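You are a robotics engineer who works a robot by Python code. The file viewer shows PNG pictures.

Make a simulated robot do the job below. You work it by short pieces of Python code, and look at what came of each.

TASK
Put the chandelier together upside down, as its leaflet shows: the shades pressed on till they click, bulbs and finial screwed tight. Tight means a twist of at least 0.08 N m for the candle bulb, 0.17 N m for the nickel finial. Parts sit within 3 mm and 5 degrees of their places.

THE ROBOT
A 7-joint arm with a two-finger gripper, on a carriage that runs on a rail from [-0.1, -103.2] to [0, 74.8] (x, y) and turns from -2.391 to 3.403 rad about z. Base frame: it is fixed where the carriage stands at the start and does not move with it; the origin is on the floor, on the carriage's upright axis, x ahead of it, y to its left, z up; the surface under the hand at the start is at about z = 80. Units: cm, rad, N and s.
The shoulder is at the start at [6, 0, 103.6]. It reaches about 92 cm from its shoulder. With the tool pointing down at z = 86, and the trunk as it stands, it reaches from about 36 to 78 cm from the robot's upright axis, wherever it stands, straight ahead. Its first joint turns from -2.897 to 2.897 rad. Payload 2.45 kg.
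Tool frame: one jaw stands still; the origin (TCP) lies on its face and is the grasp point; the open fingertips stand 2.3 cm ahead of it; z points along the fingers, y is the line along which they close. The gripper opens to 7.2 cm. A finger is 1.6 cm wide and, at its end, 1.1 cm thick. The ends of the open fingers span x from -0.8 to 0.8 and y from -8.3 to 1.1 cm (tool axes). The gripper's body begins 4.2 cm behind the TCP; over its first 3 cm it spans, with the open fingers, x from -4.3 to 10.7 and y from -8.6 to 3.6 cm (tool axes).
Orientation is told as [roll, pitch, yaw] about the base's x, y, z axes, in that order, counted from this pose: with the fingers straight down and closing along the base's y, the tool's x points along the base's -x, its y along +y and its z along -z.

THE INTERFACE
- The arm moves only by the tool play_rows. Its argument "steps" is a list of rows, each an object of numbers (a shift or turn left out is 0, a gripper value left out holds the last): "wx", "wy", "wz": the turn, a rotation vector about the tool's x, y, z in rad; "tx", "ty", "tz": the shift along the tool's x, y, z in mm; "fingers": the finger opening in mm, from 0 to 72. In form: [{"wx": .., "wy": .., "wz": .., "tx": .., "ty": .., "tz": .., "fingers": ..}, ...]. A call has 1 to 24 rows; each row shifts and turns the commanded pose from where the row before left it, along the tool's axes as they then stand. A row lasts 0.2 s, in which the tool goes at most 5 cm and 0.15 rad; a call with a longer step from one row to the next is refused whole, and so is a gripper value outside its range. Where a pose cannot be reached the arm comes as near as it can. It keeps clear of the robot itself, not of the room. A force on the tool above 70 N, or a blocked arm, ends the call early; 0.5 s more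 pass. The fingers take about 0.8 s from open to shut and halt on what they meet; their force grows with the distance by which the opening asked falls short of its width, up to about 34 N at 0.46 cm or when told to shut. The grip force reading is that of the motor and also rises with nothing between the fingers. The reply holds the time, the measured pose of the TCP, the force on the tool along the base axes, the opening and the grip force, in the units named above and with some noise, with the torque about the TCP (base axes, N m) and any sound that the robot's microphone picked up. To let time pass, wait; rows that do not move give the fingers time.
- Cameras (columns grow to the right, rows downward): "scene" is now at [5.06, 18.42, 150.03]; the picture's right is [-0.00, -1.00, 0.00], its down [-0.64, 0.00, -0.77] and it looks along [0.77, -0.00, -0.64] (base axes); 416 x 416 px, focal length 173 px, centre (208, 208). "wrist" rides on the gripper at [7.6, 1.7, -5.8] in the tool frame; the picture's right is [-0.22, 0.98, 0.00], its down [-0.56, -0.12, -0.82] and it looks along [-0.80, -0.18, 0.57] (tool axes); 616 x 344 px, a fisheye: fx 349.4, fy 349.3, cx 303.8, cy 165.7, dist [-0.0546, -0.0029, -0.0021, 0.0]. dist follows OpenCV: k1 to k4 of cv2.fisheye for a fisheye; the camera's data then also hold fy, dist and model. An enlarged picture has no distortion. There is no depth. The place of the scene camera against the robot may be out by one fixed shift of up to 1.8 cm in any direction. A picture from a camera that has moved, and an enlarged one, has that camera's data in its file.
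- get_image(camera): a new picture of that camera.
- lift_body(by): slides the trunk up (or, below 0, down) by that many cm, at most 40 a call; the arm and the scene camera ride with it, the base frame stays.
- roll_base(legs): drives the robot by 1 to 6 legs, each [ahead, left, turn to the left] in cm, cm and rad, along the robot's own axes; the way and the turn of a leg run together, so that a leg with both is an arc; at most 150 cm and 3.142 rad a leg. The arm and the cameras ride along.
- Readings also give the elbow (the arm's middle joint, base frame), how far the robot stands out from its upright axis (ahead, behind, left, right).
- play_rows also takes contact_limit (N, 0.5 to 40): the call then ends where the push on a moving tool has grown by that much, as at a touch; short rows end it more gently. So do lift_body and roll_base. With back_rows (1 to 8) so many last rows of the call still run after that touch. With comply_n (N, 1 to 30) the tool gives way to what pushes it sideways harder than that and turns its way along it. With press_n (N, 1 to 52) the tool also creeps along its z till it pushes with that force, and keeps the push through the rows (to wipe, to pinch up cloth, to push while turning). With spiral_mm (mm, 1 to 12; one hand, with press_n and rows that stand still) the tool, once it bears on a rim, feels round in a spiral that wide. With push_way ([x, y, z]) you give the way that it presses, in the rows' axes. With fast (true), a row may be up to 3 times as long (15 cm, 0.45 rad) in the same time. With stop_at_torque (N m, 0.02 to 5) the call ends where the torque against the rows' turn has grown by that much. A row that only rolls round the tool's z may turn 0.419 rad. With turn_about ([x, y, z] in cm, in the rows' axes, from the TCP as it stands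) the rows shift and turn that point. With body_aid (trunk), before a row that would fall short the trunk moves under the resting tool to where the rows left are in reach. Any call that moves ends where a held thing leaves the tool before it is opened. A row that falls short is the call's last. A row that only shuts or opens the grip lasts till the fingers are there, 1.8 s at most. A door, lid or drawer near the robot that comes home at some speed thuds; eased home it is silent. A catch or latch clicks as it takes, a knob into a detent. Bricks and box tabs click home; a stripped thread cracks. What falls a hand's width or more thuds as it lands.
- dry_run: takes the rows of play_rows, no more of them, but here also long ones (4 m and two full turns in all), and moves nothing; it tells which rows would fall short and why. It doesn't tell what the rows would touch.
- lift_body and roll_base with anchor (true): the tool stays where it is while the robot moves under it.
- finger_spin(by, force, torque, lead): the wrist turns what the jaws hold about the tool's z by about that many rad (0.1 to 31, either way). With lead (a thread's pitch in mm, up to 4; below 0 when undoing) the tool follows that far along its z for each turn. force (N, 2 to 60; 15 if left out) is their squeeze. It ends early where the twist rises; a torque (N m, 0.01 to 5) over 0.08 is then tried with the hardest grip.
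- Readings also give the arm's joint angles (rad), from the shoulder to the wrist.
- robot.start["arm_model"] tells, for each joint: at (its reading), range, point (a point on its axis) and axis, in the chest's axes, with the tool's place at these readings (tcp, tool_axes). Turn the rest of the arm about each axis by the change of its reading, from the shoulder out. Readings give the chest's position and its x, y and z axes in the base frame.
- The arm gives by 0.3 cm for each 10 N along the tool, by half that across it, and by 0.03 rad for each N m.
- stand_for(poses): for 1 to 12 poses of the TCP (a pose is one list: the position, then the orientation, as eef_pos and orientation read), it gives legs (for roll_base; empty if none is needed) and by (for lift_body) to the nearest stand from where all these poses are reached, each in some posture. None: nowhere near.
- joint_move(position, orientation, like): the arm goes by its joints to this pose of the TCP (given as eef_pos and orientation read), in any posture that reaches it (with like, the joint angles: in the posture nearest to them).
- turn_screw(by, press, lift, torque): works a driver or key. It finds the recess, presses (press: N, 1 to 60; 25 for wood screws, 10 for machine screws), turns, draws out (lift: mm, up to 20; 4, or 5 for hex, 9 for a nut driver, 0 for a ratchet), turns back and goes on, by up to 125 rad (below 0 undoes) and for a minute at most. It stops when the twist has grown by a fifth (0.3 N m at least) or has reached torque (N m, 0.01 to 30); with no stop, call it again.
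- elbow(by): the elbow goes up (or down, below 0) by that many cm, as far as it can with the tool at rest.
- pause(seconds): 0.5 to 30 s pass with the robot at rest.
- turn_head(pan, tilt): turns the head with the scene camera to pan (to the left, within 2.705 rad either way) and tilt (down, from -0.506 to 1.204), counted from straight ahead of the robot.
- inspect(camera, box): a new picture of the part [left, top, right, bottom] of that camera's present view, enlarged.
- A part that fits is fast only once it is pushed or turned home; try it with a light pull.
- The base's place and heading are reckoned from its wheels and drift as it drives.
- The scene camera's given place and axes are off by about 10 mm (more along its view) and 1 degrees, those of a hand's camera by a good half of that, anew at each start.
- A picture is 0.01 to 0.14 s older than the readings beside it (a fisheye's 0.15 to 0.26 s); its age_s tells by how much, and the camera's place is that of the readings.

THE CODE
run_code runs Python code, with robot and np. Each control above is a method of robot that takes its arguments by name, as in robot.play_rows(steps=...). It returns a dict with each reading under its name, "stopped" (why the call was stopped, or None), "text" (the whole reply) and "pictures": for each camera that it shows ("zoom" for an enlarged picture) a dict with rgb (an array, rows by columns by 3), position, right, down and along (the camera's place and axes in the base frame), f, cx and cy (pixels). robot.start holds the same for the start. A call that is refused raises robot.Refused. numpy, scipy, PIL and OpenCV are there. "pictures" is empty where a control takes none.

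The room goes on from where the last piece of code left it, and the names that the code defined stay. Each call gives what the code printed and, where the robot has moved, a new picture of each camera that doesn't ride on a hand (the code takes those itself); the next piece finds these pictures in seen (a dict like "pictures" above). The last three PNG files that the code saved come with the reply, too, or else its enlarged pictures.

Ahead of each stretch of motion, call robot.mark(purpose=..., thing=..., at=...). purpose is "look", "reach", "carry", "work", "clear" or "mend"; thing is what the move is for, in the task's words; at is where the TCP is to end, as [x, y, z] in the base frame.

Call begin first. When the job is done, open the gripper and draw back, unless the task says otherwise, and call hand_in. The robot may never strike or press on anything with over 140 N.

Request:
begin()

```text
The code runs in /workdir/runs/start0.
time_s: 0.0
eef_pos: [49.08, -0.66, 115.98]
orientation: [0.0, 0.0, 0.0]
ft_force: [0.7, 0.7, 0.2]
ft_torque: [0.0, 0.05, 0.01]
grip_width: 7.21
finger_force: 0.0
joint angles: [0.213, 0.197, 0.236, 1.761, -0.45, 1.405, -0.365]
elbow: [17.47, -1.92, 142.91]
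trunk travel left (down, up): [-51.9, 7.1]
robot x, y, heading: [0.02, -0.03, 0.002]
stands out: [54.7, 22.8, 95.8, 124.2]
chest position: [0.04, -0.05, 103.55]
chest axes: [[1.0, 0.0, 0.0], [0.0, 1.0, 0.0], [0.0, 0.0, 1.0]]
head pan, tilt: [-0.003, 0.693]
at 0 s; pictures: scene
```

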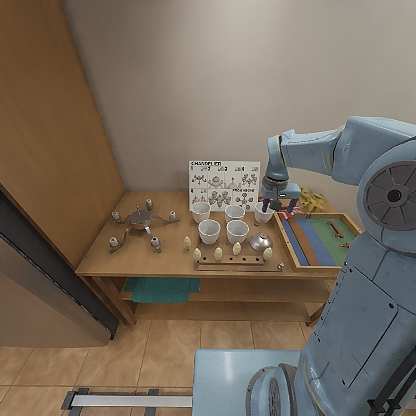

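```python
from PIL import Image
import json
print(robot.start.keys())
print(robot.start['arm_model'])
def save(p,name):
    Image.fromarray(np.asarray(p['rgb']).astype(np.uint8)).save(name)
r=robot.inspect(camera='scene',box=[185,155,265,220]);print(r['text']);z=r['pictures']['zoom'];print(z['rgb'].shape,{k:v for k,v in z.items() if k!='rgb'})
save(z,'a.png')
r=robot.inspect(camera='scene',box=[100,185,185,270]);save(r['pictures']['zoom'],'b.png')
r=robot.inspect(camera='scene',box=[180,185,290,295]);save(r['pictures']['zoom'],'c.png')
```

```text
dict_keys(['stopped', 'text', 'time_s', 'eef_pos', 'orientation', 'ft_force', 'ft_torque', 'grip_width', 'finger_force', 'joint angles', 'elbow', 'trunk travel left (down, up)', 'robot x, y, heading', 'stands out', 'chest position', 'chest axes', 'head pan, tilt', 'pictures', 'arm_model'])
{'at': [0.21328, 0.1974, 0.23492, 1.76191, -0.44995, 1.40551, -0.36495], 'range': [[-2.86234, 2.86234], [-1.46608, 2.05949], [-2.56563, 2.56563], [0.03491, 2.56563], [-2.86234, 2.86234], [-2.86234, 2.86234], [-3.00197, 3.00197]], 'point': [[6.0, 0.0, -16.84], [6.0, 0.0, 0.0], [8.33, -0.5, 11.94], [17.53, -1.58, 39.07], [28.58, -1.38, 38.74], [49.02, -0.65, 30.51], [49.02, -0.65, 23.51]], 'axis': [[0.0, 0.0, -1.0], [0.2116, 0.9773, 0.0], [0.1916, -0.0415, 0.9806], [-0.0173, 0.9988, 0.0456], [0.9271, 0.0331, -0.3734], [0.3092, 0.8089, -0.5001], [0.0001, 0.0, -1.0]], 'slides': [False, False, False, False, False, False, False], 'tcp': [49.02, -0.65, 12.35], 'tool_axes': [[-1.0, 0.0001, -0.0001], [0.0001, 1.0, 0.0], [0.0001, 0.0, -1.0]]}
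5.20 times; it has an f, cx and cy of its own
(416, 416, 3) {'position': array([  5.06,  18.42, 150.03]), 'right': array([-0.004, -1.   ,  0.   ]), 'down': array([-0.6387,  0.0025, -0.7694]), 'along': array([ 0.7694, -0.003 , -0.6387]), 'f': 898.6, 'cx': 119.6, 'cy': 314.6, 'age_s': 0.09}
at 0 s; pictures: a.png, b.png, c.png
```

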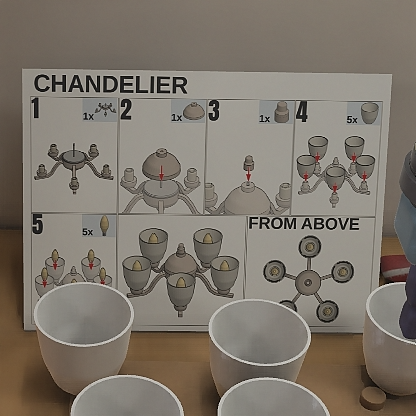

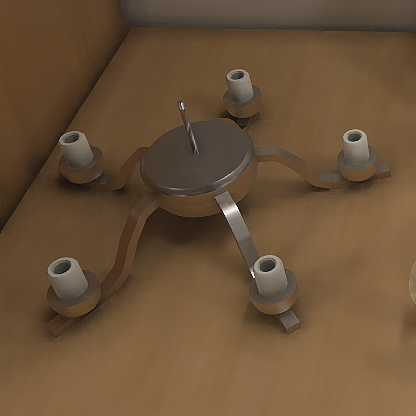

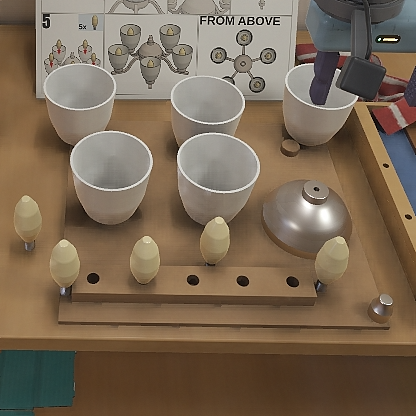

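```python
def zoom(cam,box,name,up=2):
    r=robot.inspect(camera=cam,box=box);z=r['pictures']['zoom']
    im=Image.fromarray(np.asarray(z['rgb']).astype(np.uint8))
    if up!=1: im=im.resize((im.width*up,im.height*up),Image.LANCZOS)
    im.save(name);return z
z1=zoom('scene',[186,165,226,205],'a.png')
z2=zoom('scene',[222,165,262,205],'b.png')
w=robot.get_image(camera='wrist');print(w['text']);p=w['pictures']['wrist'];print({k:v for k,v in p.items() if k!='rgb'});save(p,'c.png')
```

```text
taken
{'position': array([ 41.53,   1.02, 121.73]), 'right': array([0.2167, 0.9762, 0.0011]), 'down': array([ 0.5597, -0.1252,  0.8192]), 'along': array([ 0.7999, -0.1769, -0.5735]), 'f': 349.4, 'cx': 303.8, 'cy': 165.7, 'fy': 349.3, 'dist': array([-0.0546, -0.0029, -0.0021,  0.    ]), 'model': 'fisheye', 'age_s': 0.18}
at 0 s; pictures: a.png, b.png, c.png
```

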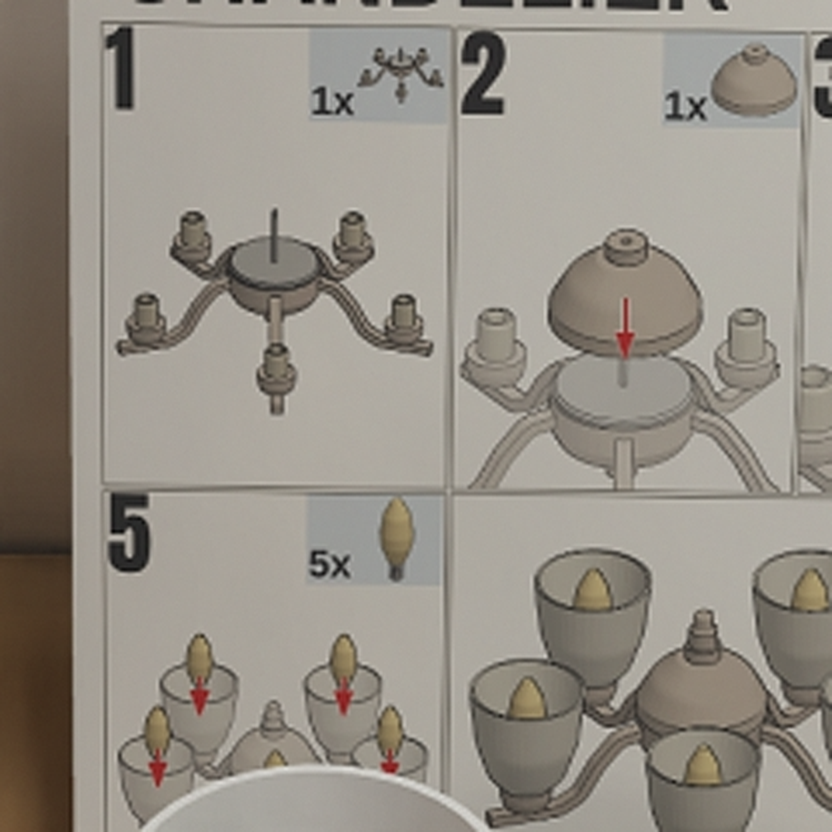

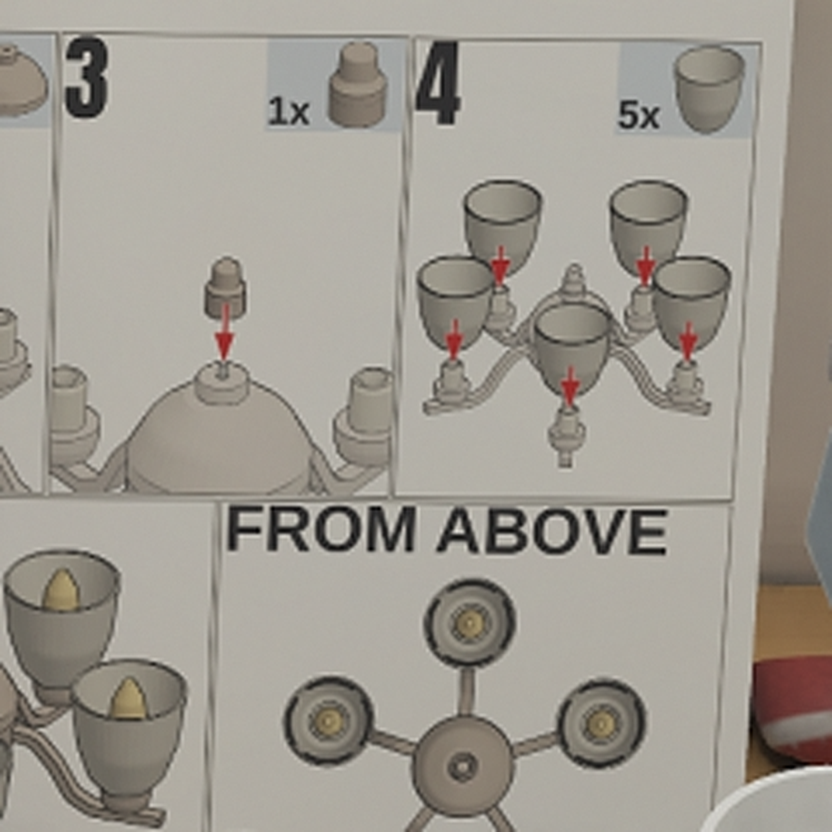

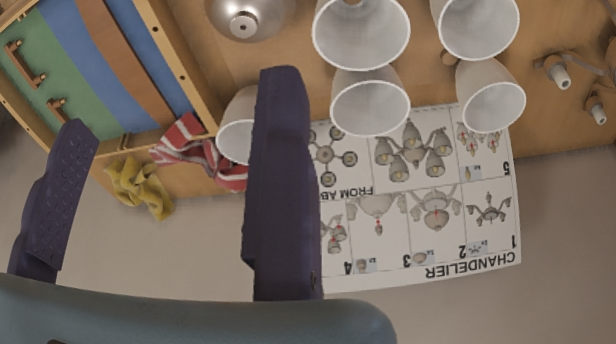

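```python
zA=zoom('scene',[178,228,228,278],'a.png')
zB=zoom('scene',[225,225,290,290],'b.png')
zC=zoom('scene',[188,192,254,258],'c.png')
```

```text
at 0 s; pictures: a.png, b.png, c.png
```

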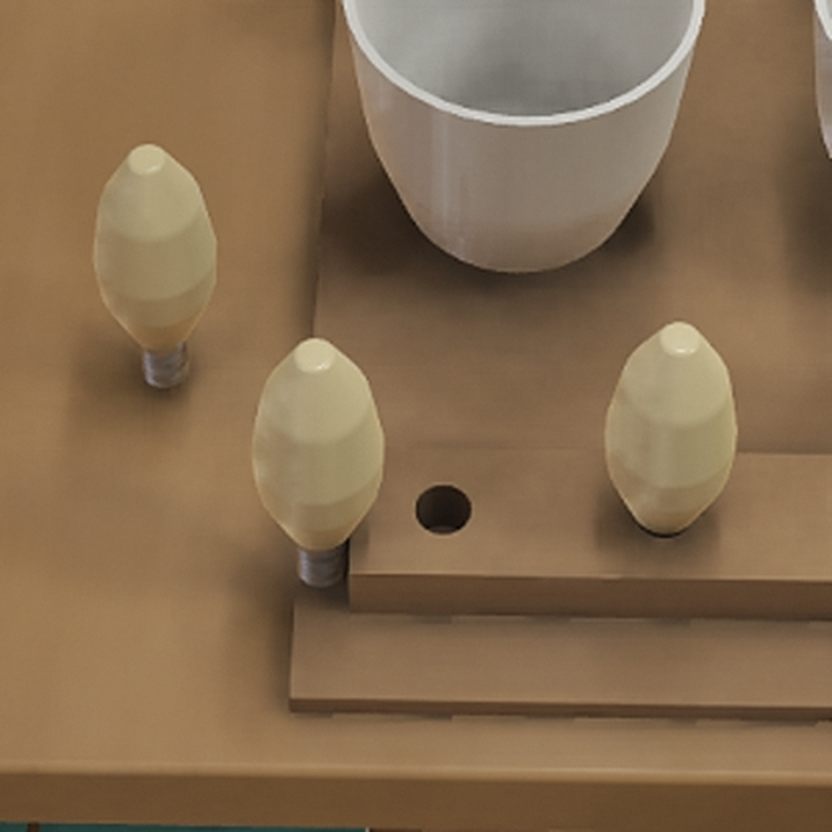

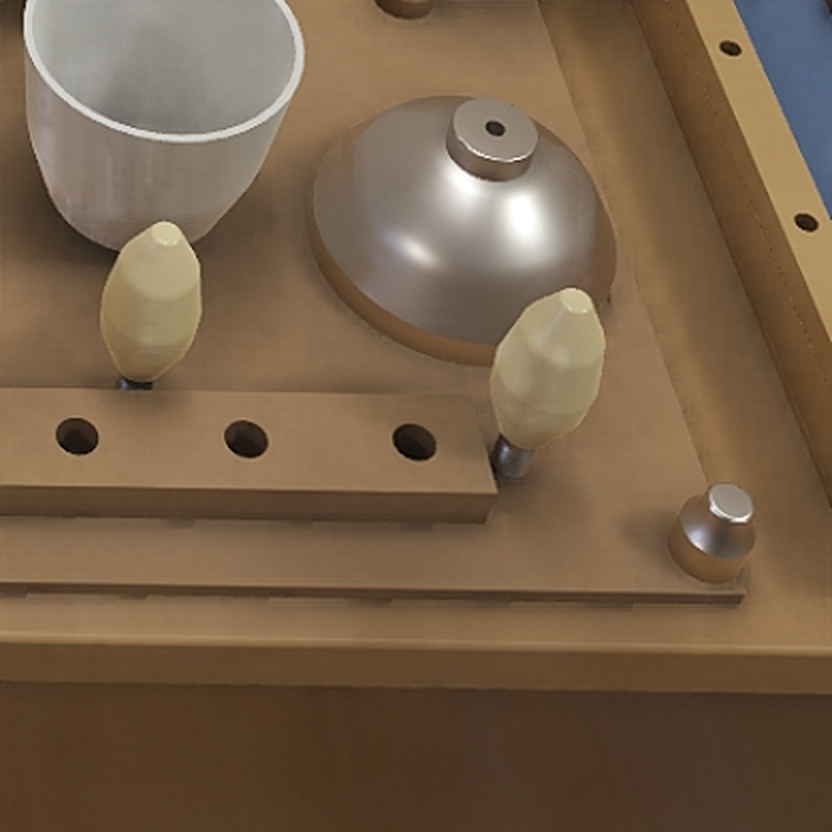

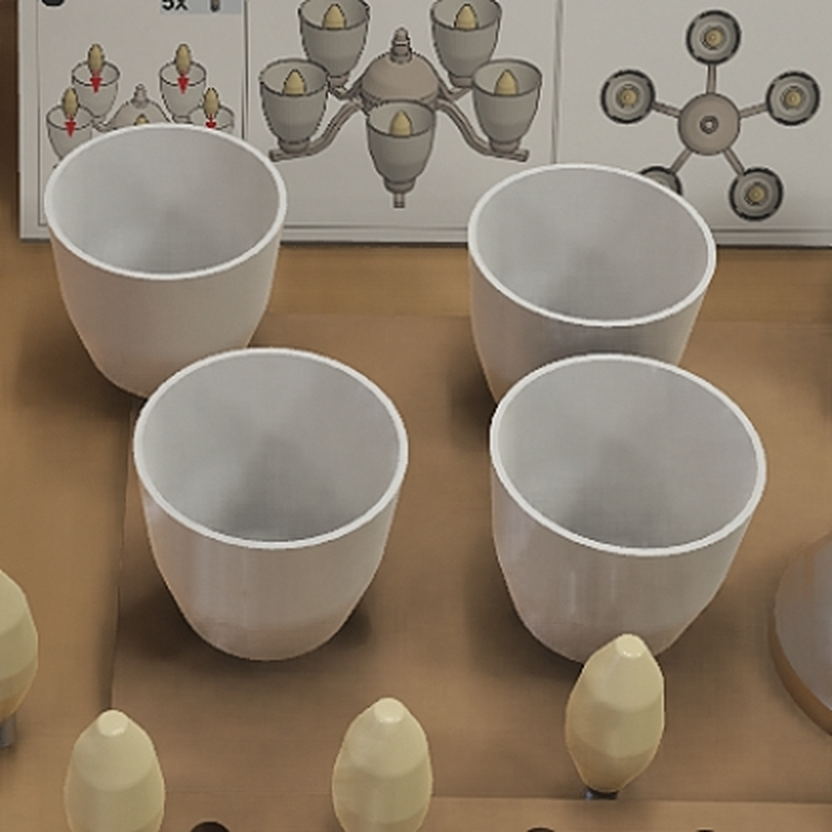

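```python
import cv2
from scipy.spatial.transform import Rotation as Rot
from scipy.optimize import least_squares
from scipy import ndimage as ndi
np.set_printoptions(precision=3,suppress=True,linewidth=150)
def camR(p): return np.stack([p['right'],p['down'],p['along']],1).astype(float)
def ray(p,u,v):
    if p.get('model')=='fisheye':
        K=np.array([[p['f'],0,p['cx']],[0,p['fy'],p['cy']],[0,0,1.]])
        q=cv2.fisheye.undistortPoints(np.array([[[u,v]]],float),K,np.array(p['dist'],float))[0,0]
        d=np.array([q[0],q[1],1.])
    else:
        d=np.array([(u-p['cx'])/p['f'],(v-p['cy'])/p.get('fy',p['f']),1.])
    d=camR(p)@d
    return np.array(p['position'],float),d/np.linalg.norm(d)
def onz(p,u,v,z):
    o,d=ray(p,u,v);return o+d*(z-o[2])/d[2]
def proj(p,X):
    X=np.atleast_2d(X).astype(float);q=(X-p['position'])@camR(p)
    if p.get('model')=='fisheye':
        r=np.hypot(q[:,0],q[:,1]);th=np.arctan2(r,q[:,2]);k=p['dist']
        td=th*(1+k[0]*th**2+k[1]*th**4+k[2]*th**6+k[3]*th**8)
        return np.stack([p['cx']+p['f']*td*q[:,0]/r,p['cy']+p['fy']*td*q[:,1]/r],1)
    return np.stack([p['cx']+p['f']*q[:,0]/q[:,2],p['cy']+p.get('fy',p['f'])*q[:,1]/q[:,2]],1)
def tri(rs):
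    A=np.zeros((3,3));b=np.zeros(3)
    for o,d in rs:
        M=np.eye(3)-np.outer(d,d);A+=M;b+=M@o
    X=np.linalg.solve(A,b)
    return X,[float(np.linalg.norm(np.cross(X-o,d))) for o,d in rs]
def meta(p): return {k:v for k,v in p.items() if k!='rgb'}
W0=p
wA=zoom('wrist',[190,0,310,67],'a.png');print(meta(wA),wA['rgb'].shape)
wB=zoom('wrist',[300,0,550,140],'b.png');print(meta(wB))
wC=zoom('wrist',[476,45,616,135],'c.png');print(meta(wC))
```

```text
{'position': array([ 41.53,   1.02, 121.73]), 'right': array([0.217, 0.976, 0.001]), 'down': array([ 0.56 , -0.125,  0.819]), 'along': array([ 0.8  , -0.177, -0.574]), 'f': 1556.2, 'cx': 585.2, 'cy': 961.4, 'age_s': 0.18} (616, 616, 3)
{'position': array([ 41.53,   1.02, 121.73]), 'right': array([0.217, 0.976, 0.001]), 'down': array([ 0.56 , -0.125,  0.819]), 'along': array([ 0.8  , -0.177, -0.574]), 'f': 593.8, 'cx': 7.0, 'cy': 534.7, 'age_s': 0.18}
{'position': array([ 41.53,   1.02, 121.73]), 'right': array([0.217, 0.976, 0.001]), 'down': array([ 0.56 , -0.125,  0.819]), 'along': array([ 0.8  , -0.177, -0.574]), 'f': 630.2, 'cx': -345.3, 'cy': 524.4, 'age_s': 0.18}
at 0 s; pictures: a.png, b.png, c.png
```

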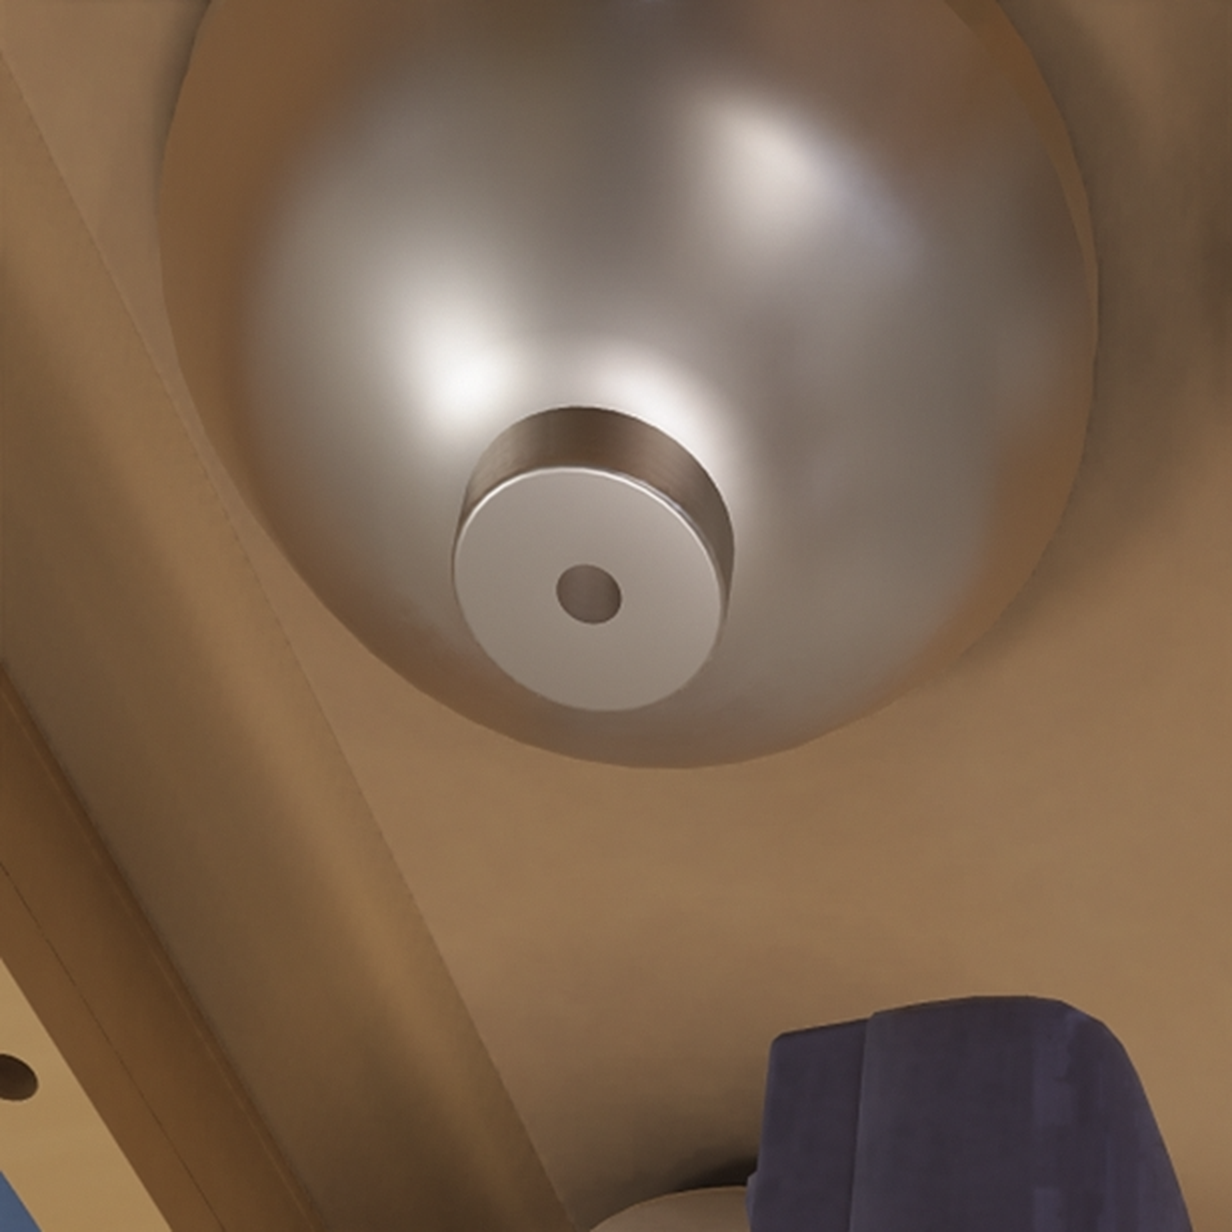

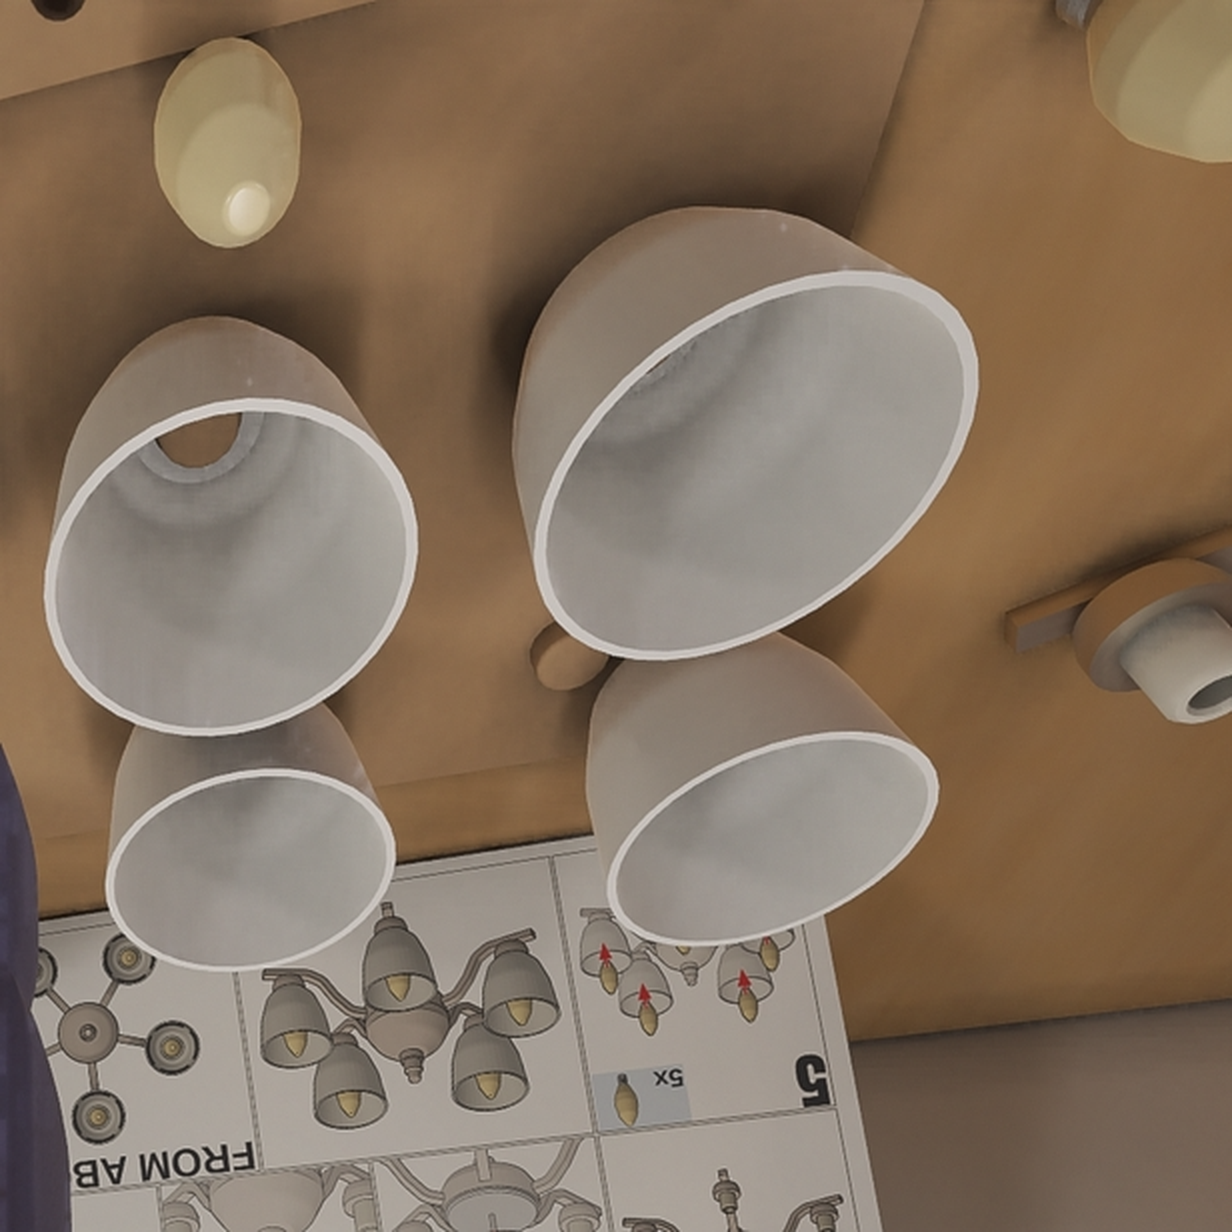

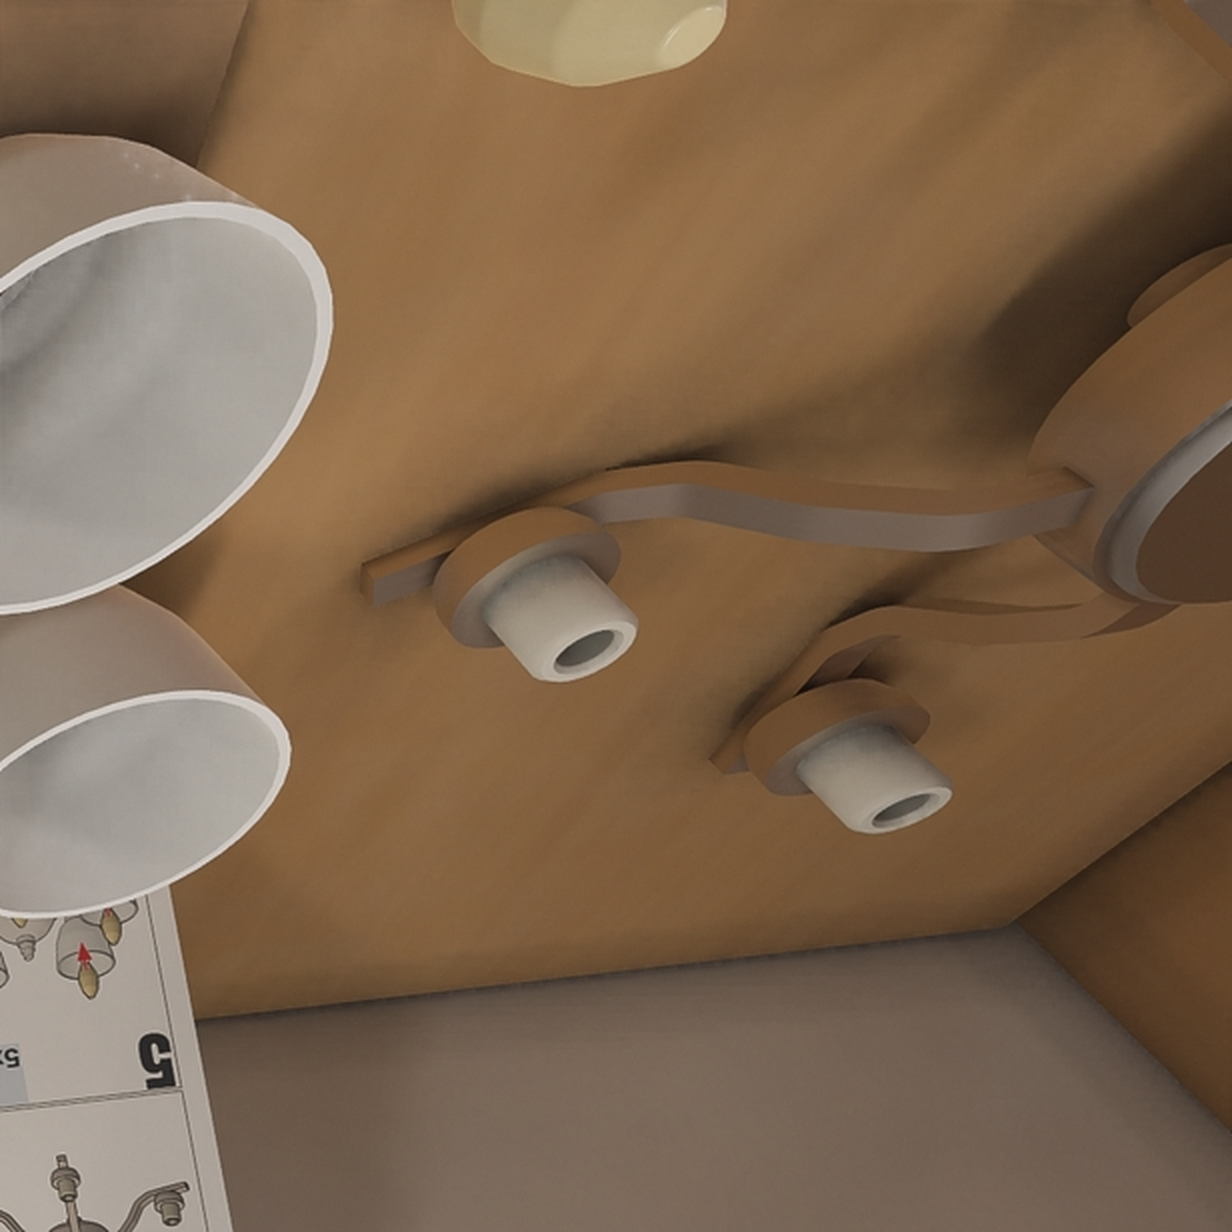

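```python
zF=zoom('scene',[105,190,181,266],'a.png',3)
zF0=robot.inspect(camera='scene',box=[100,185,185,270])['pictures']['zoom']
print('dome',tri([ray(zB,495/2,128/2),ray(wA,589/2,594/2)]))
print('bulb',tri([ray(zB,166/2,233/2),ray(wB,247/2,207/2)]))
print('sockR',tri([ray(zF0,354,137),ray(wC,585/2,648/2)]))
print('sockF',tri([ray(zF0,237,75),ray(wC,901/2,809/2)]))
print('corner',tri([ray(zF0,132,28),ray(wC,1010/2,925/2)]))
zH=zoom('scene',[245,150,315,220],'b.png',3)
```

```text
dome (array([ 62.766, -10.529,  84.352]), [0.8328491981370643, 0.8328491981370657])
bulb (array([54.355,  4.416, 88.18 ]), [0.454518039433697, 0.4545180394336808])
sockR (array([78.447, 38.295, 85.352]), [0.12410055865229266, 0.12410055865230998])
sockF (array([89.719, 54.673, 85.724]), [0.21535269117775385, 0.2153526911777419])
corner (array([110.355,  77.261,  78.819]), [0.3239098595070097, 0.3239098595070275])
at 0 s; pictures: a.png, b.png
```

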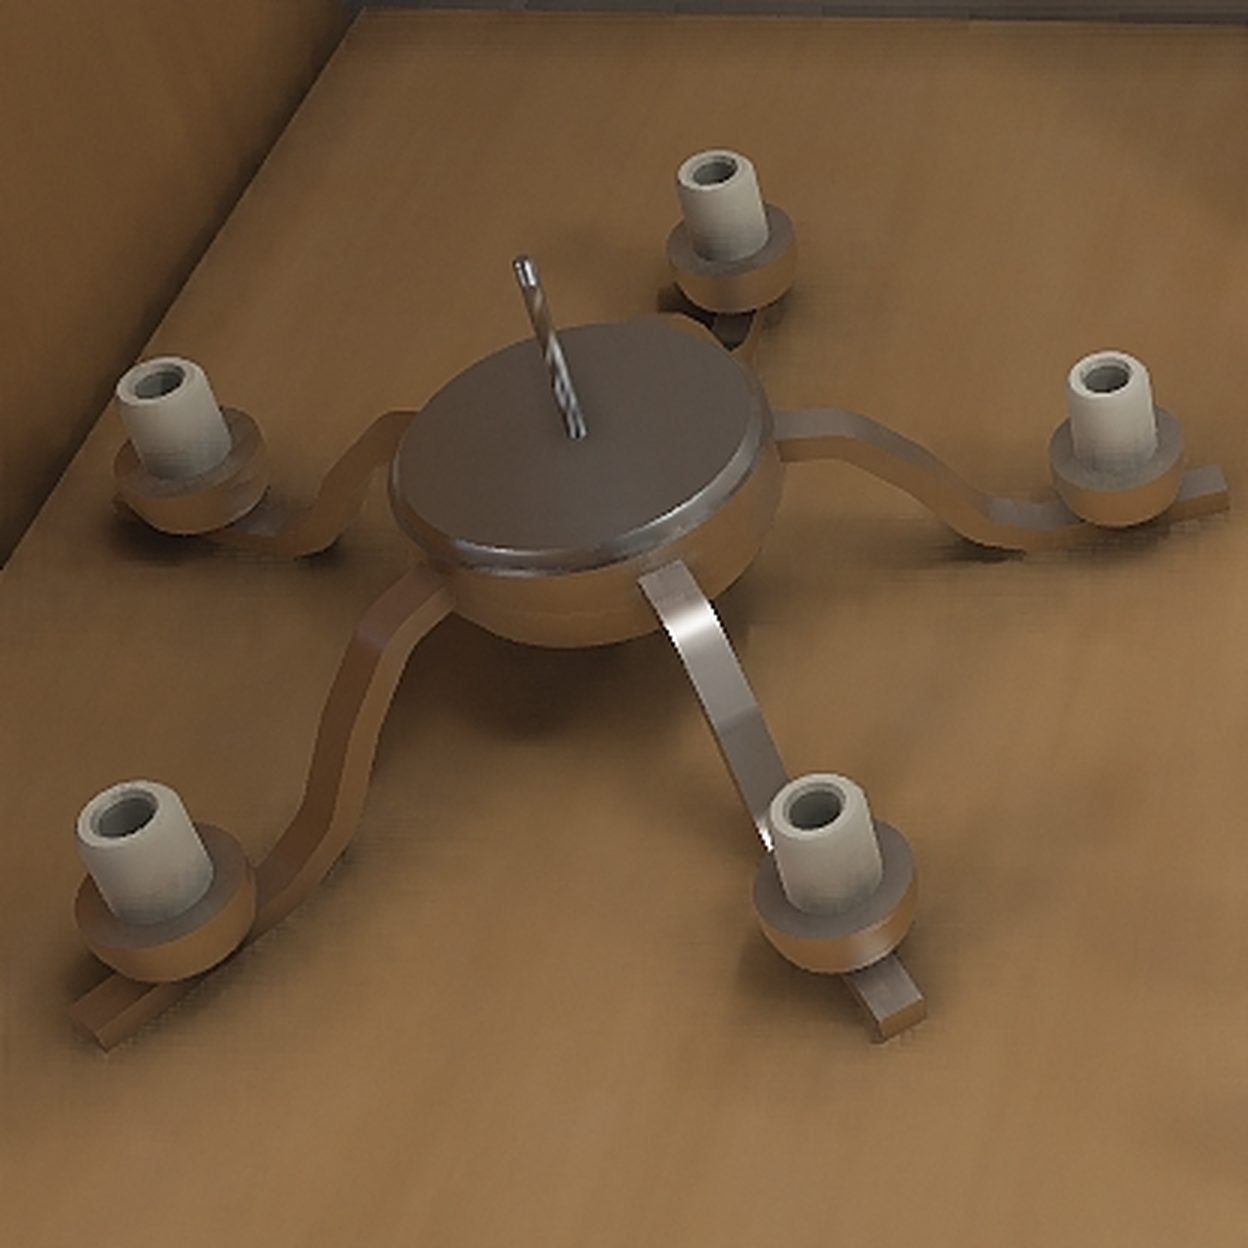

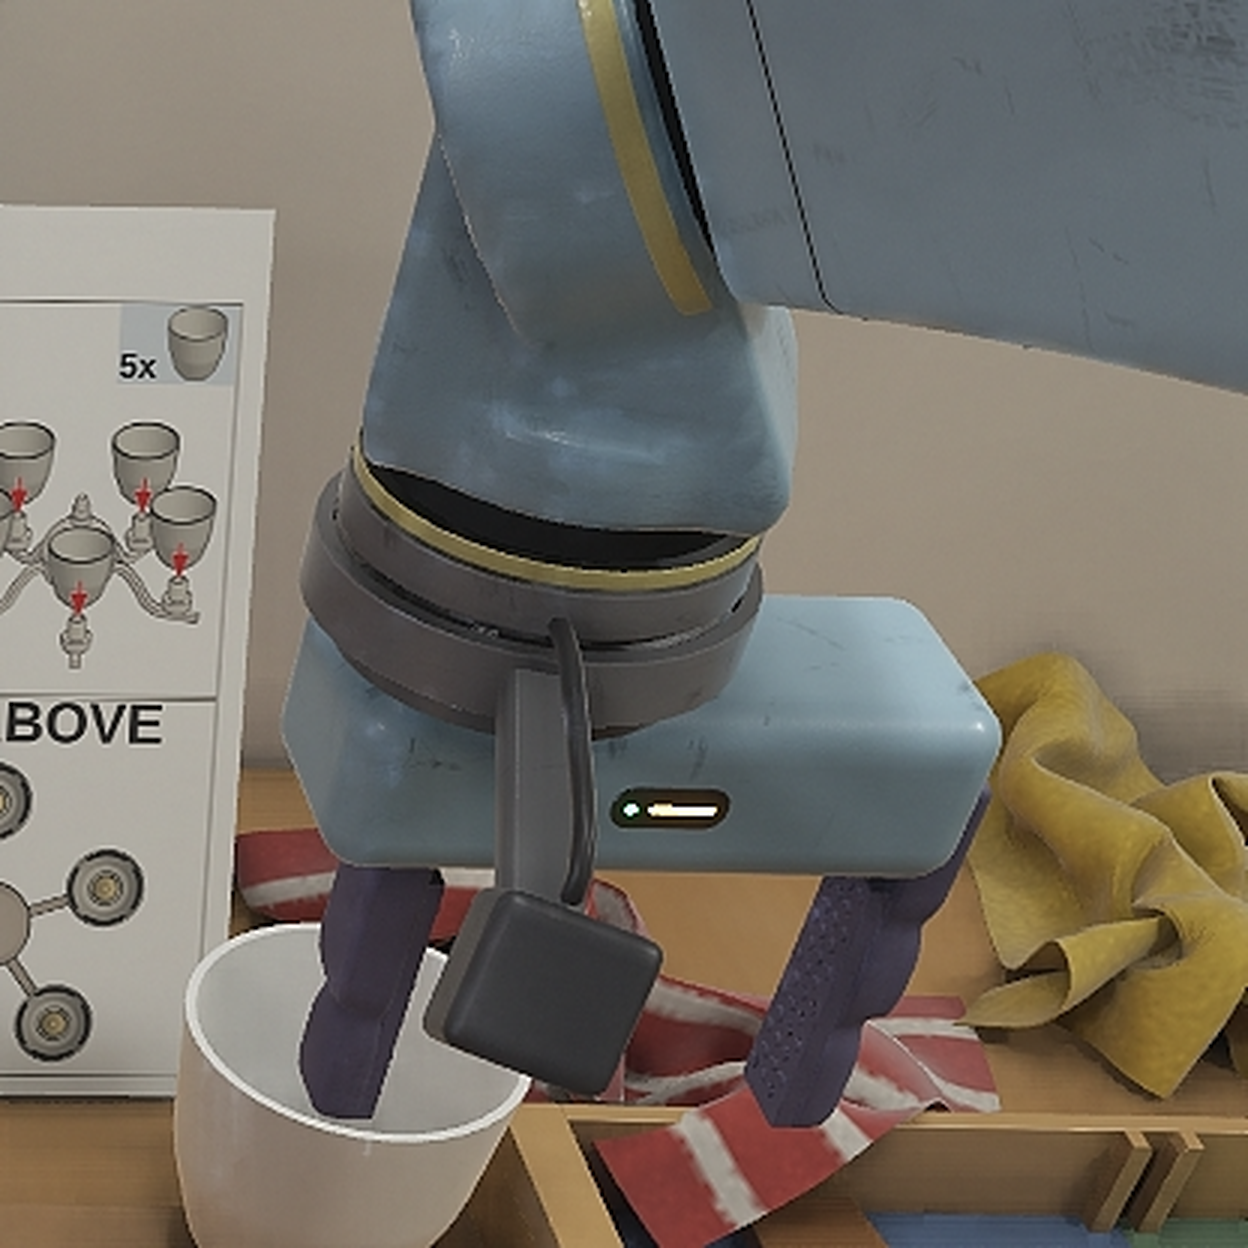

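```python
for x in (76,78,79,80,84,88):
    r=robot.stand_for(poses=[[x,54.7,93,0,0,0]]);print(x,r['text'])
S0=robot.start
R0=np.diag([-1.,1,-1])
def Rtool(o): return Rot.from_euler('xyz',o).as_matrix()@R0
from PIL import ImageDraw
def draw(p,name,pts=(),lines=(),up=2,col=(255,0,0)):
    im=Image.fromarray(np.asarray(p['rgb']).astype(np.uint8));im=im.resize((im.width*up,im.height*up),Image.LANCZOS);d=ImageDraw.Draw(im)
    for X in pts:
        u,v=proj(p,X)[0]*up;d.line([u-5,v,u+5,v],fill=col);d.line([u,v-5,u,v+5],fill=col)
    for L in lines:
        q=proj(p,np.array(L))*up;d.line([tuple(a) for a in q],fill=(0,255,0))
    im.save(name)
T0=np.array(S0['eef_pos'])
def tw(v): return T0+R0@np.array(v)
f1=zoom('wrist',[235,50,335,150],'a.png');f2=zoom('wrist',[0,100,120,280],'b.png')
L=[]
for y0,y1 in ((0,1.1),(-7.21,-8.31)):
    L.append([tw(v) for v in ([.8,y0,-4.2],[.8,y0,2.3],[-.8,y0,2.3],[-.8,y0,-4.2])])
    L.append([tw(v) for v in ([.8,y0,2.3],[.8,y1,2.3],[-.8,y1,2.3],[-.8,y0,2.3])])
draw(f1,'a.png',lines=L);draw(f2,'b.png',lines=L);draw(zH,'c.png',lines=L,up=3)
print(meta(f1),meta(f2))
```

```text
76 legs: None
by: None
78 legs: None
by: None
79 legs: None
by: None
80 legs: None
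by: None
84 legs: None
by: None
88 legs: None
by: None
{'position': array([ 41.53,   1.02, 121.73]), 'right': array([0.217, 0.976, 0.001]), 'down': array([ 0.56 , -0.125,  0.819]), 'along': array([ 0.8  , -0.177, -0.574]), 'f': 2006.9, 'cx': 423.5, 'cy': 706.4, 'age_s': 0.18} {'position': array([ 41.53,   1.02, 121.73]), 'right': array([0.217, 0.976, 0.001]), 'down': array([ 0.56 , -0.125,  0.819]), 'along': array([ 0.8  , -0.177, -0.574]), 'f': 750.9, 'cx': 1061.4, 'cy': 216.3, 'age_s': 0.18}
at 0 s; pictures: scene, a.png, b.png, c.png
```

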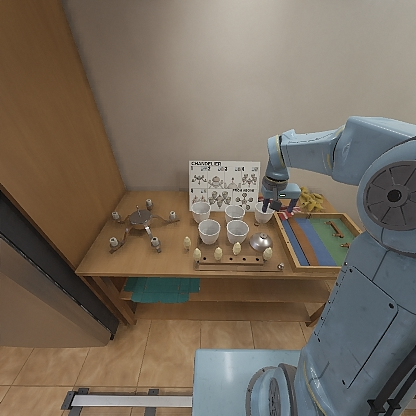

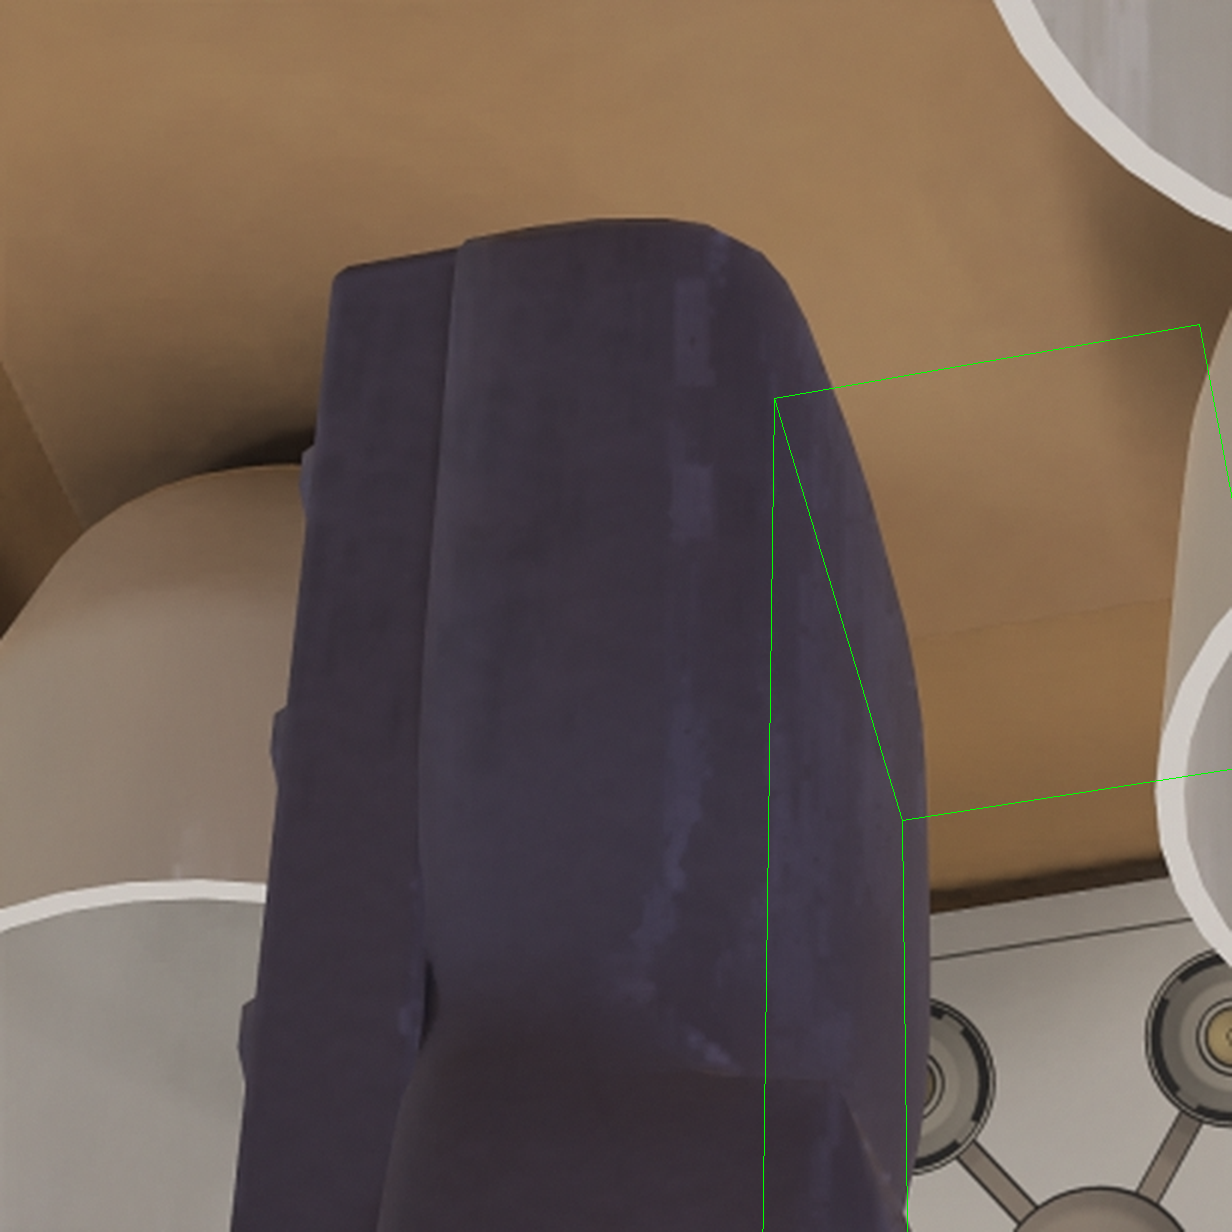

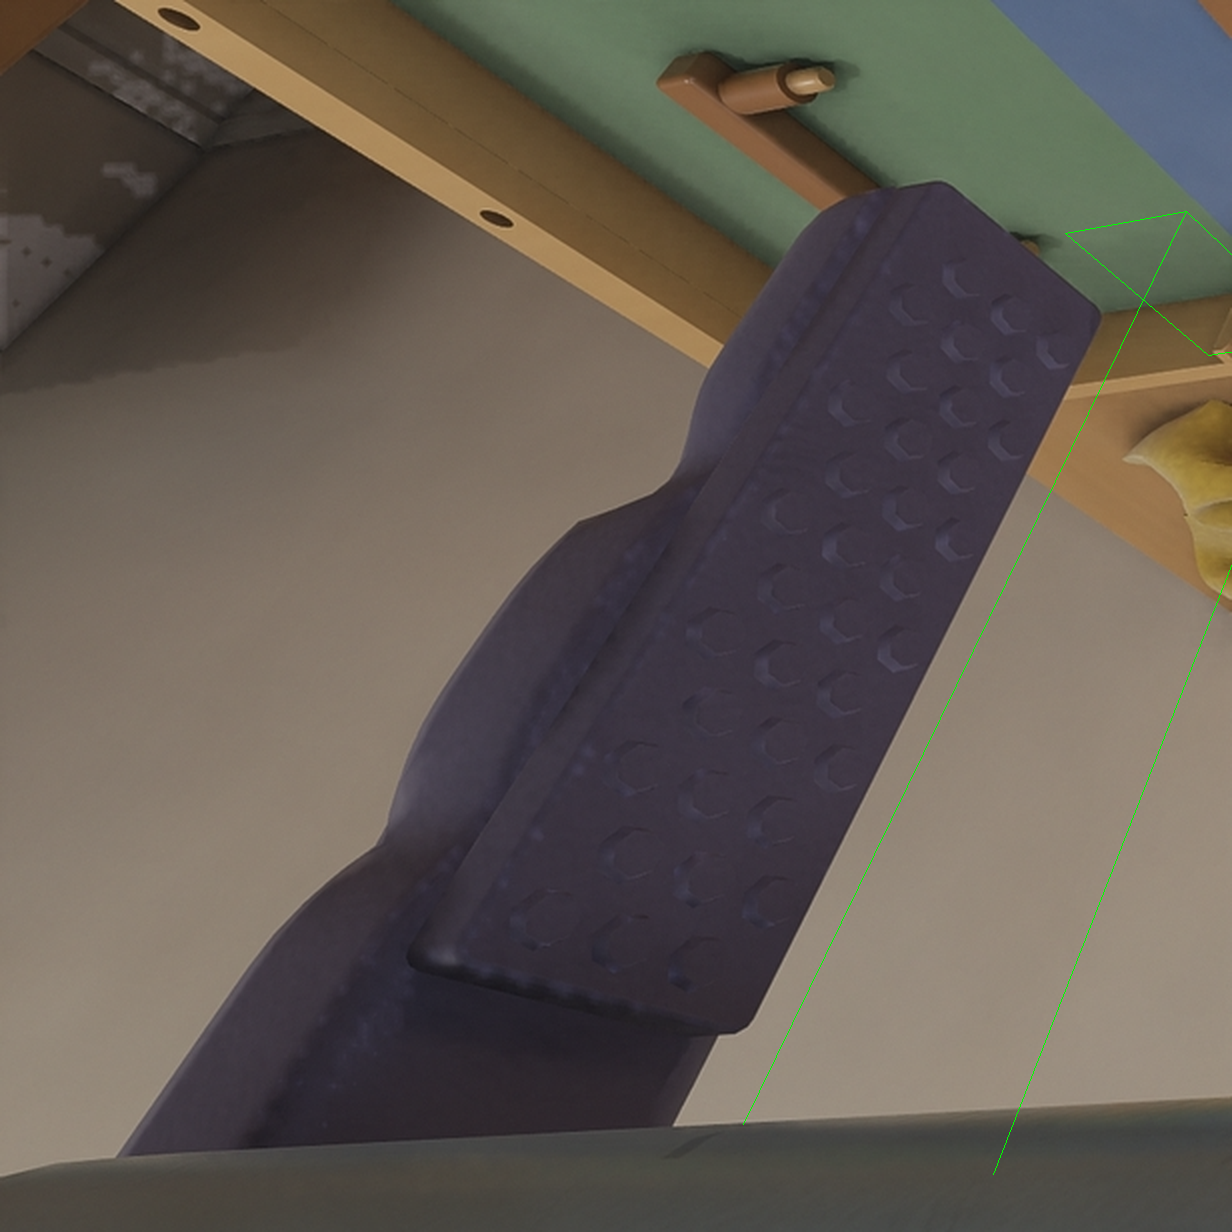

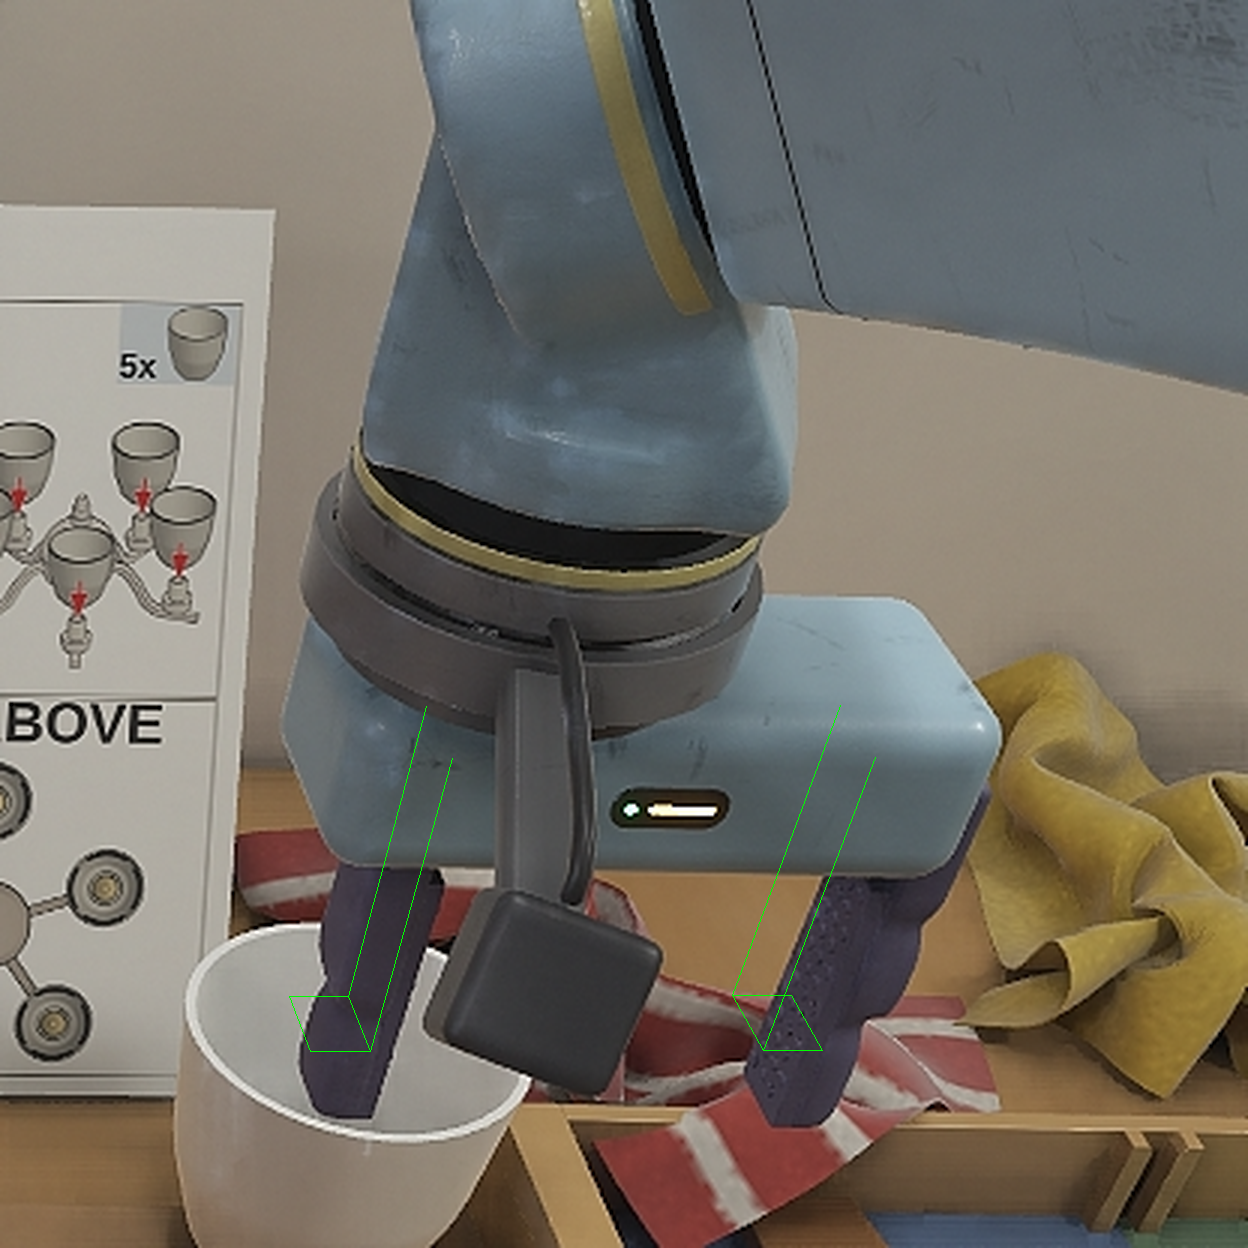

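```python
for P in ([60,54.7,93],[68,54.7,93],[72,54.7,95],[74,54.7,93],[75,54.7,93],[74,0,93],[76,0,93],[78,0,93],[64,70,93],[45,64,93]):
    r=robot.stand_for(poses=[P+[0,0,0]]);print(P,r['text'].replace('\n',' '))
for x in (74,76,77,78,79):
    d=R0.T@(np.array([x,0,93])-T0)*10
    r=robot.dry_run(steps=[dict(tx=d[0],ty=d[1],tz=d[2])]);print(x,r['text'])
print(r.keys())
for k in ('right','down','along','position'): print(k,W0[k].tolist())
```

```text
[60, 54.7, 93] legs: [[0.02, 37.45, 0.0]] by: 0.0
[68, 54.7, 93] legs: [[0.02, 45.02, 0.0]] by: 0.0
[72, 54.7, 95] legs: [[0.02, 45.02, 0.0]] by: 0.0
[74, 54.7, 93] legs: [[0.02, 45.02, 0.0]] by: 0.0
[75, 54.7, 93] legs: [[0.03, 52.45, 0.0]] by: 0.0
[74, 0, 93] legs: [] by: 0.0
[76, 0, 93] legs: None by: None
[78, 0, 93] legs: None by: None
[64, 70, 93] legs: [[0.03, 59.95, 0.0]] by: 0.0
[45, 64, 93] legs: [[0.01, 22.45, 0.0]] by: 0.0
74 every row is in reach
76 every row is in reach
77 every row is in reach
78 every row is in reach
79 every row is in reach
dict_keys(['stopped', 'text', 'every row is in reach', 'pictures'])
right [0.2167, 0.9762, 0.0011]
down [0.5597, -0.1252, 0.8192]
along [0.7999, -0.1769, -0.5735]
position [41.53, 1.02, 121.73]
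at 0 s; pictures: scene
```

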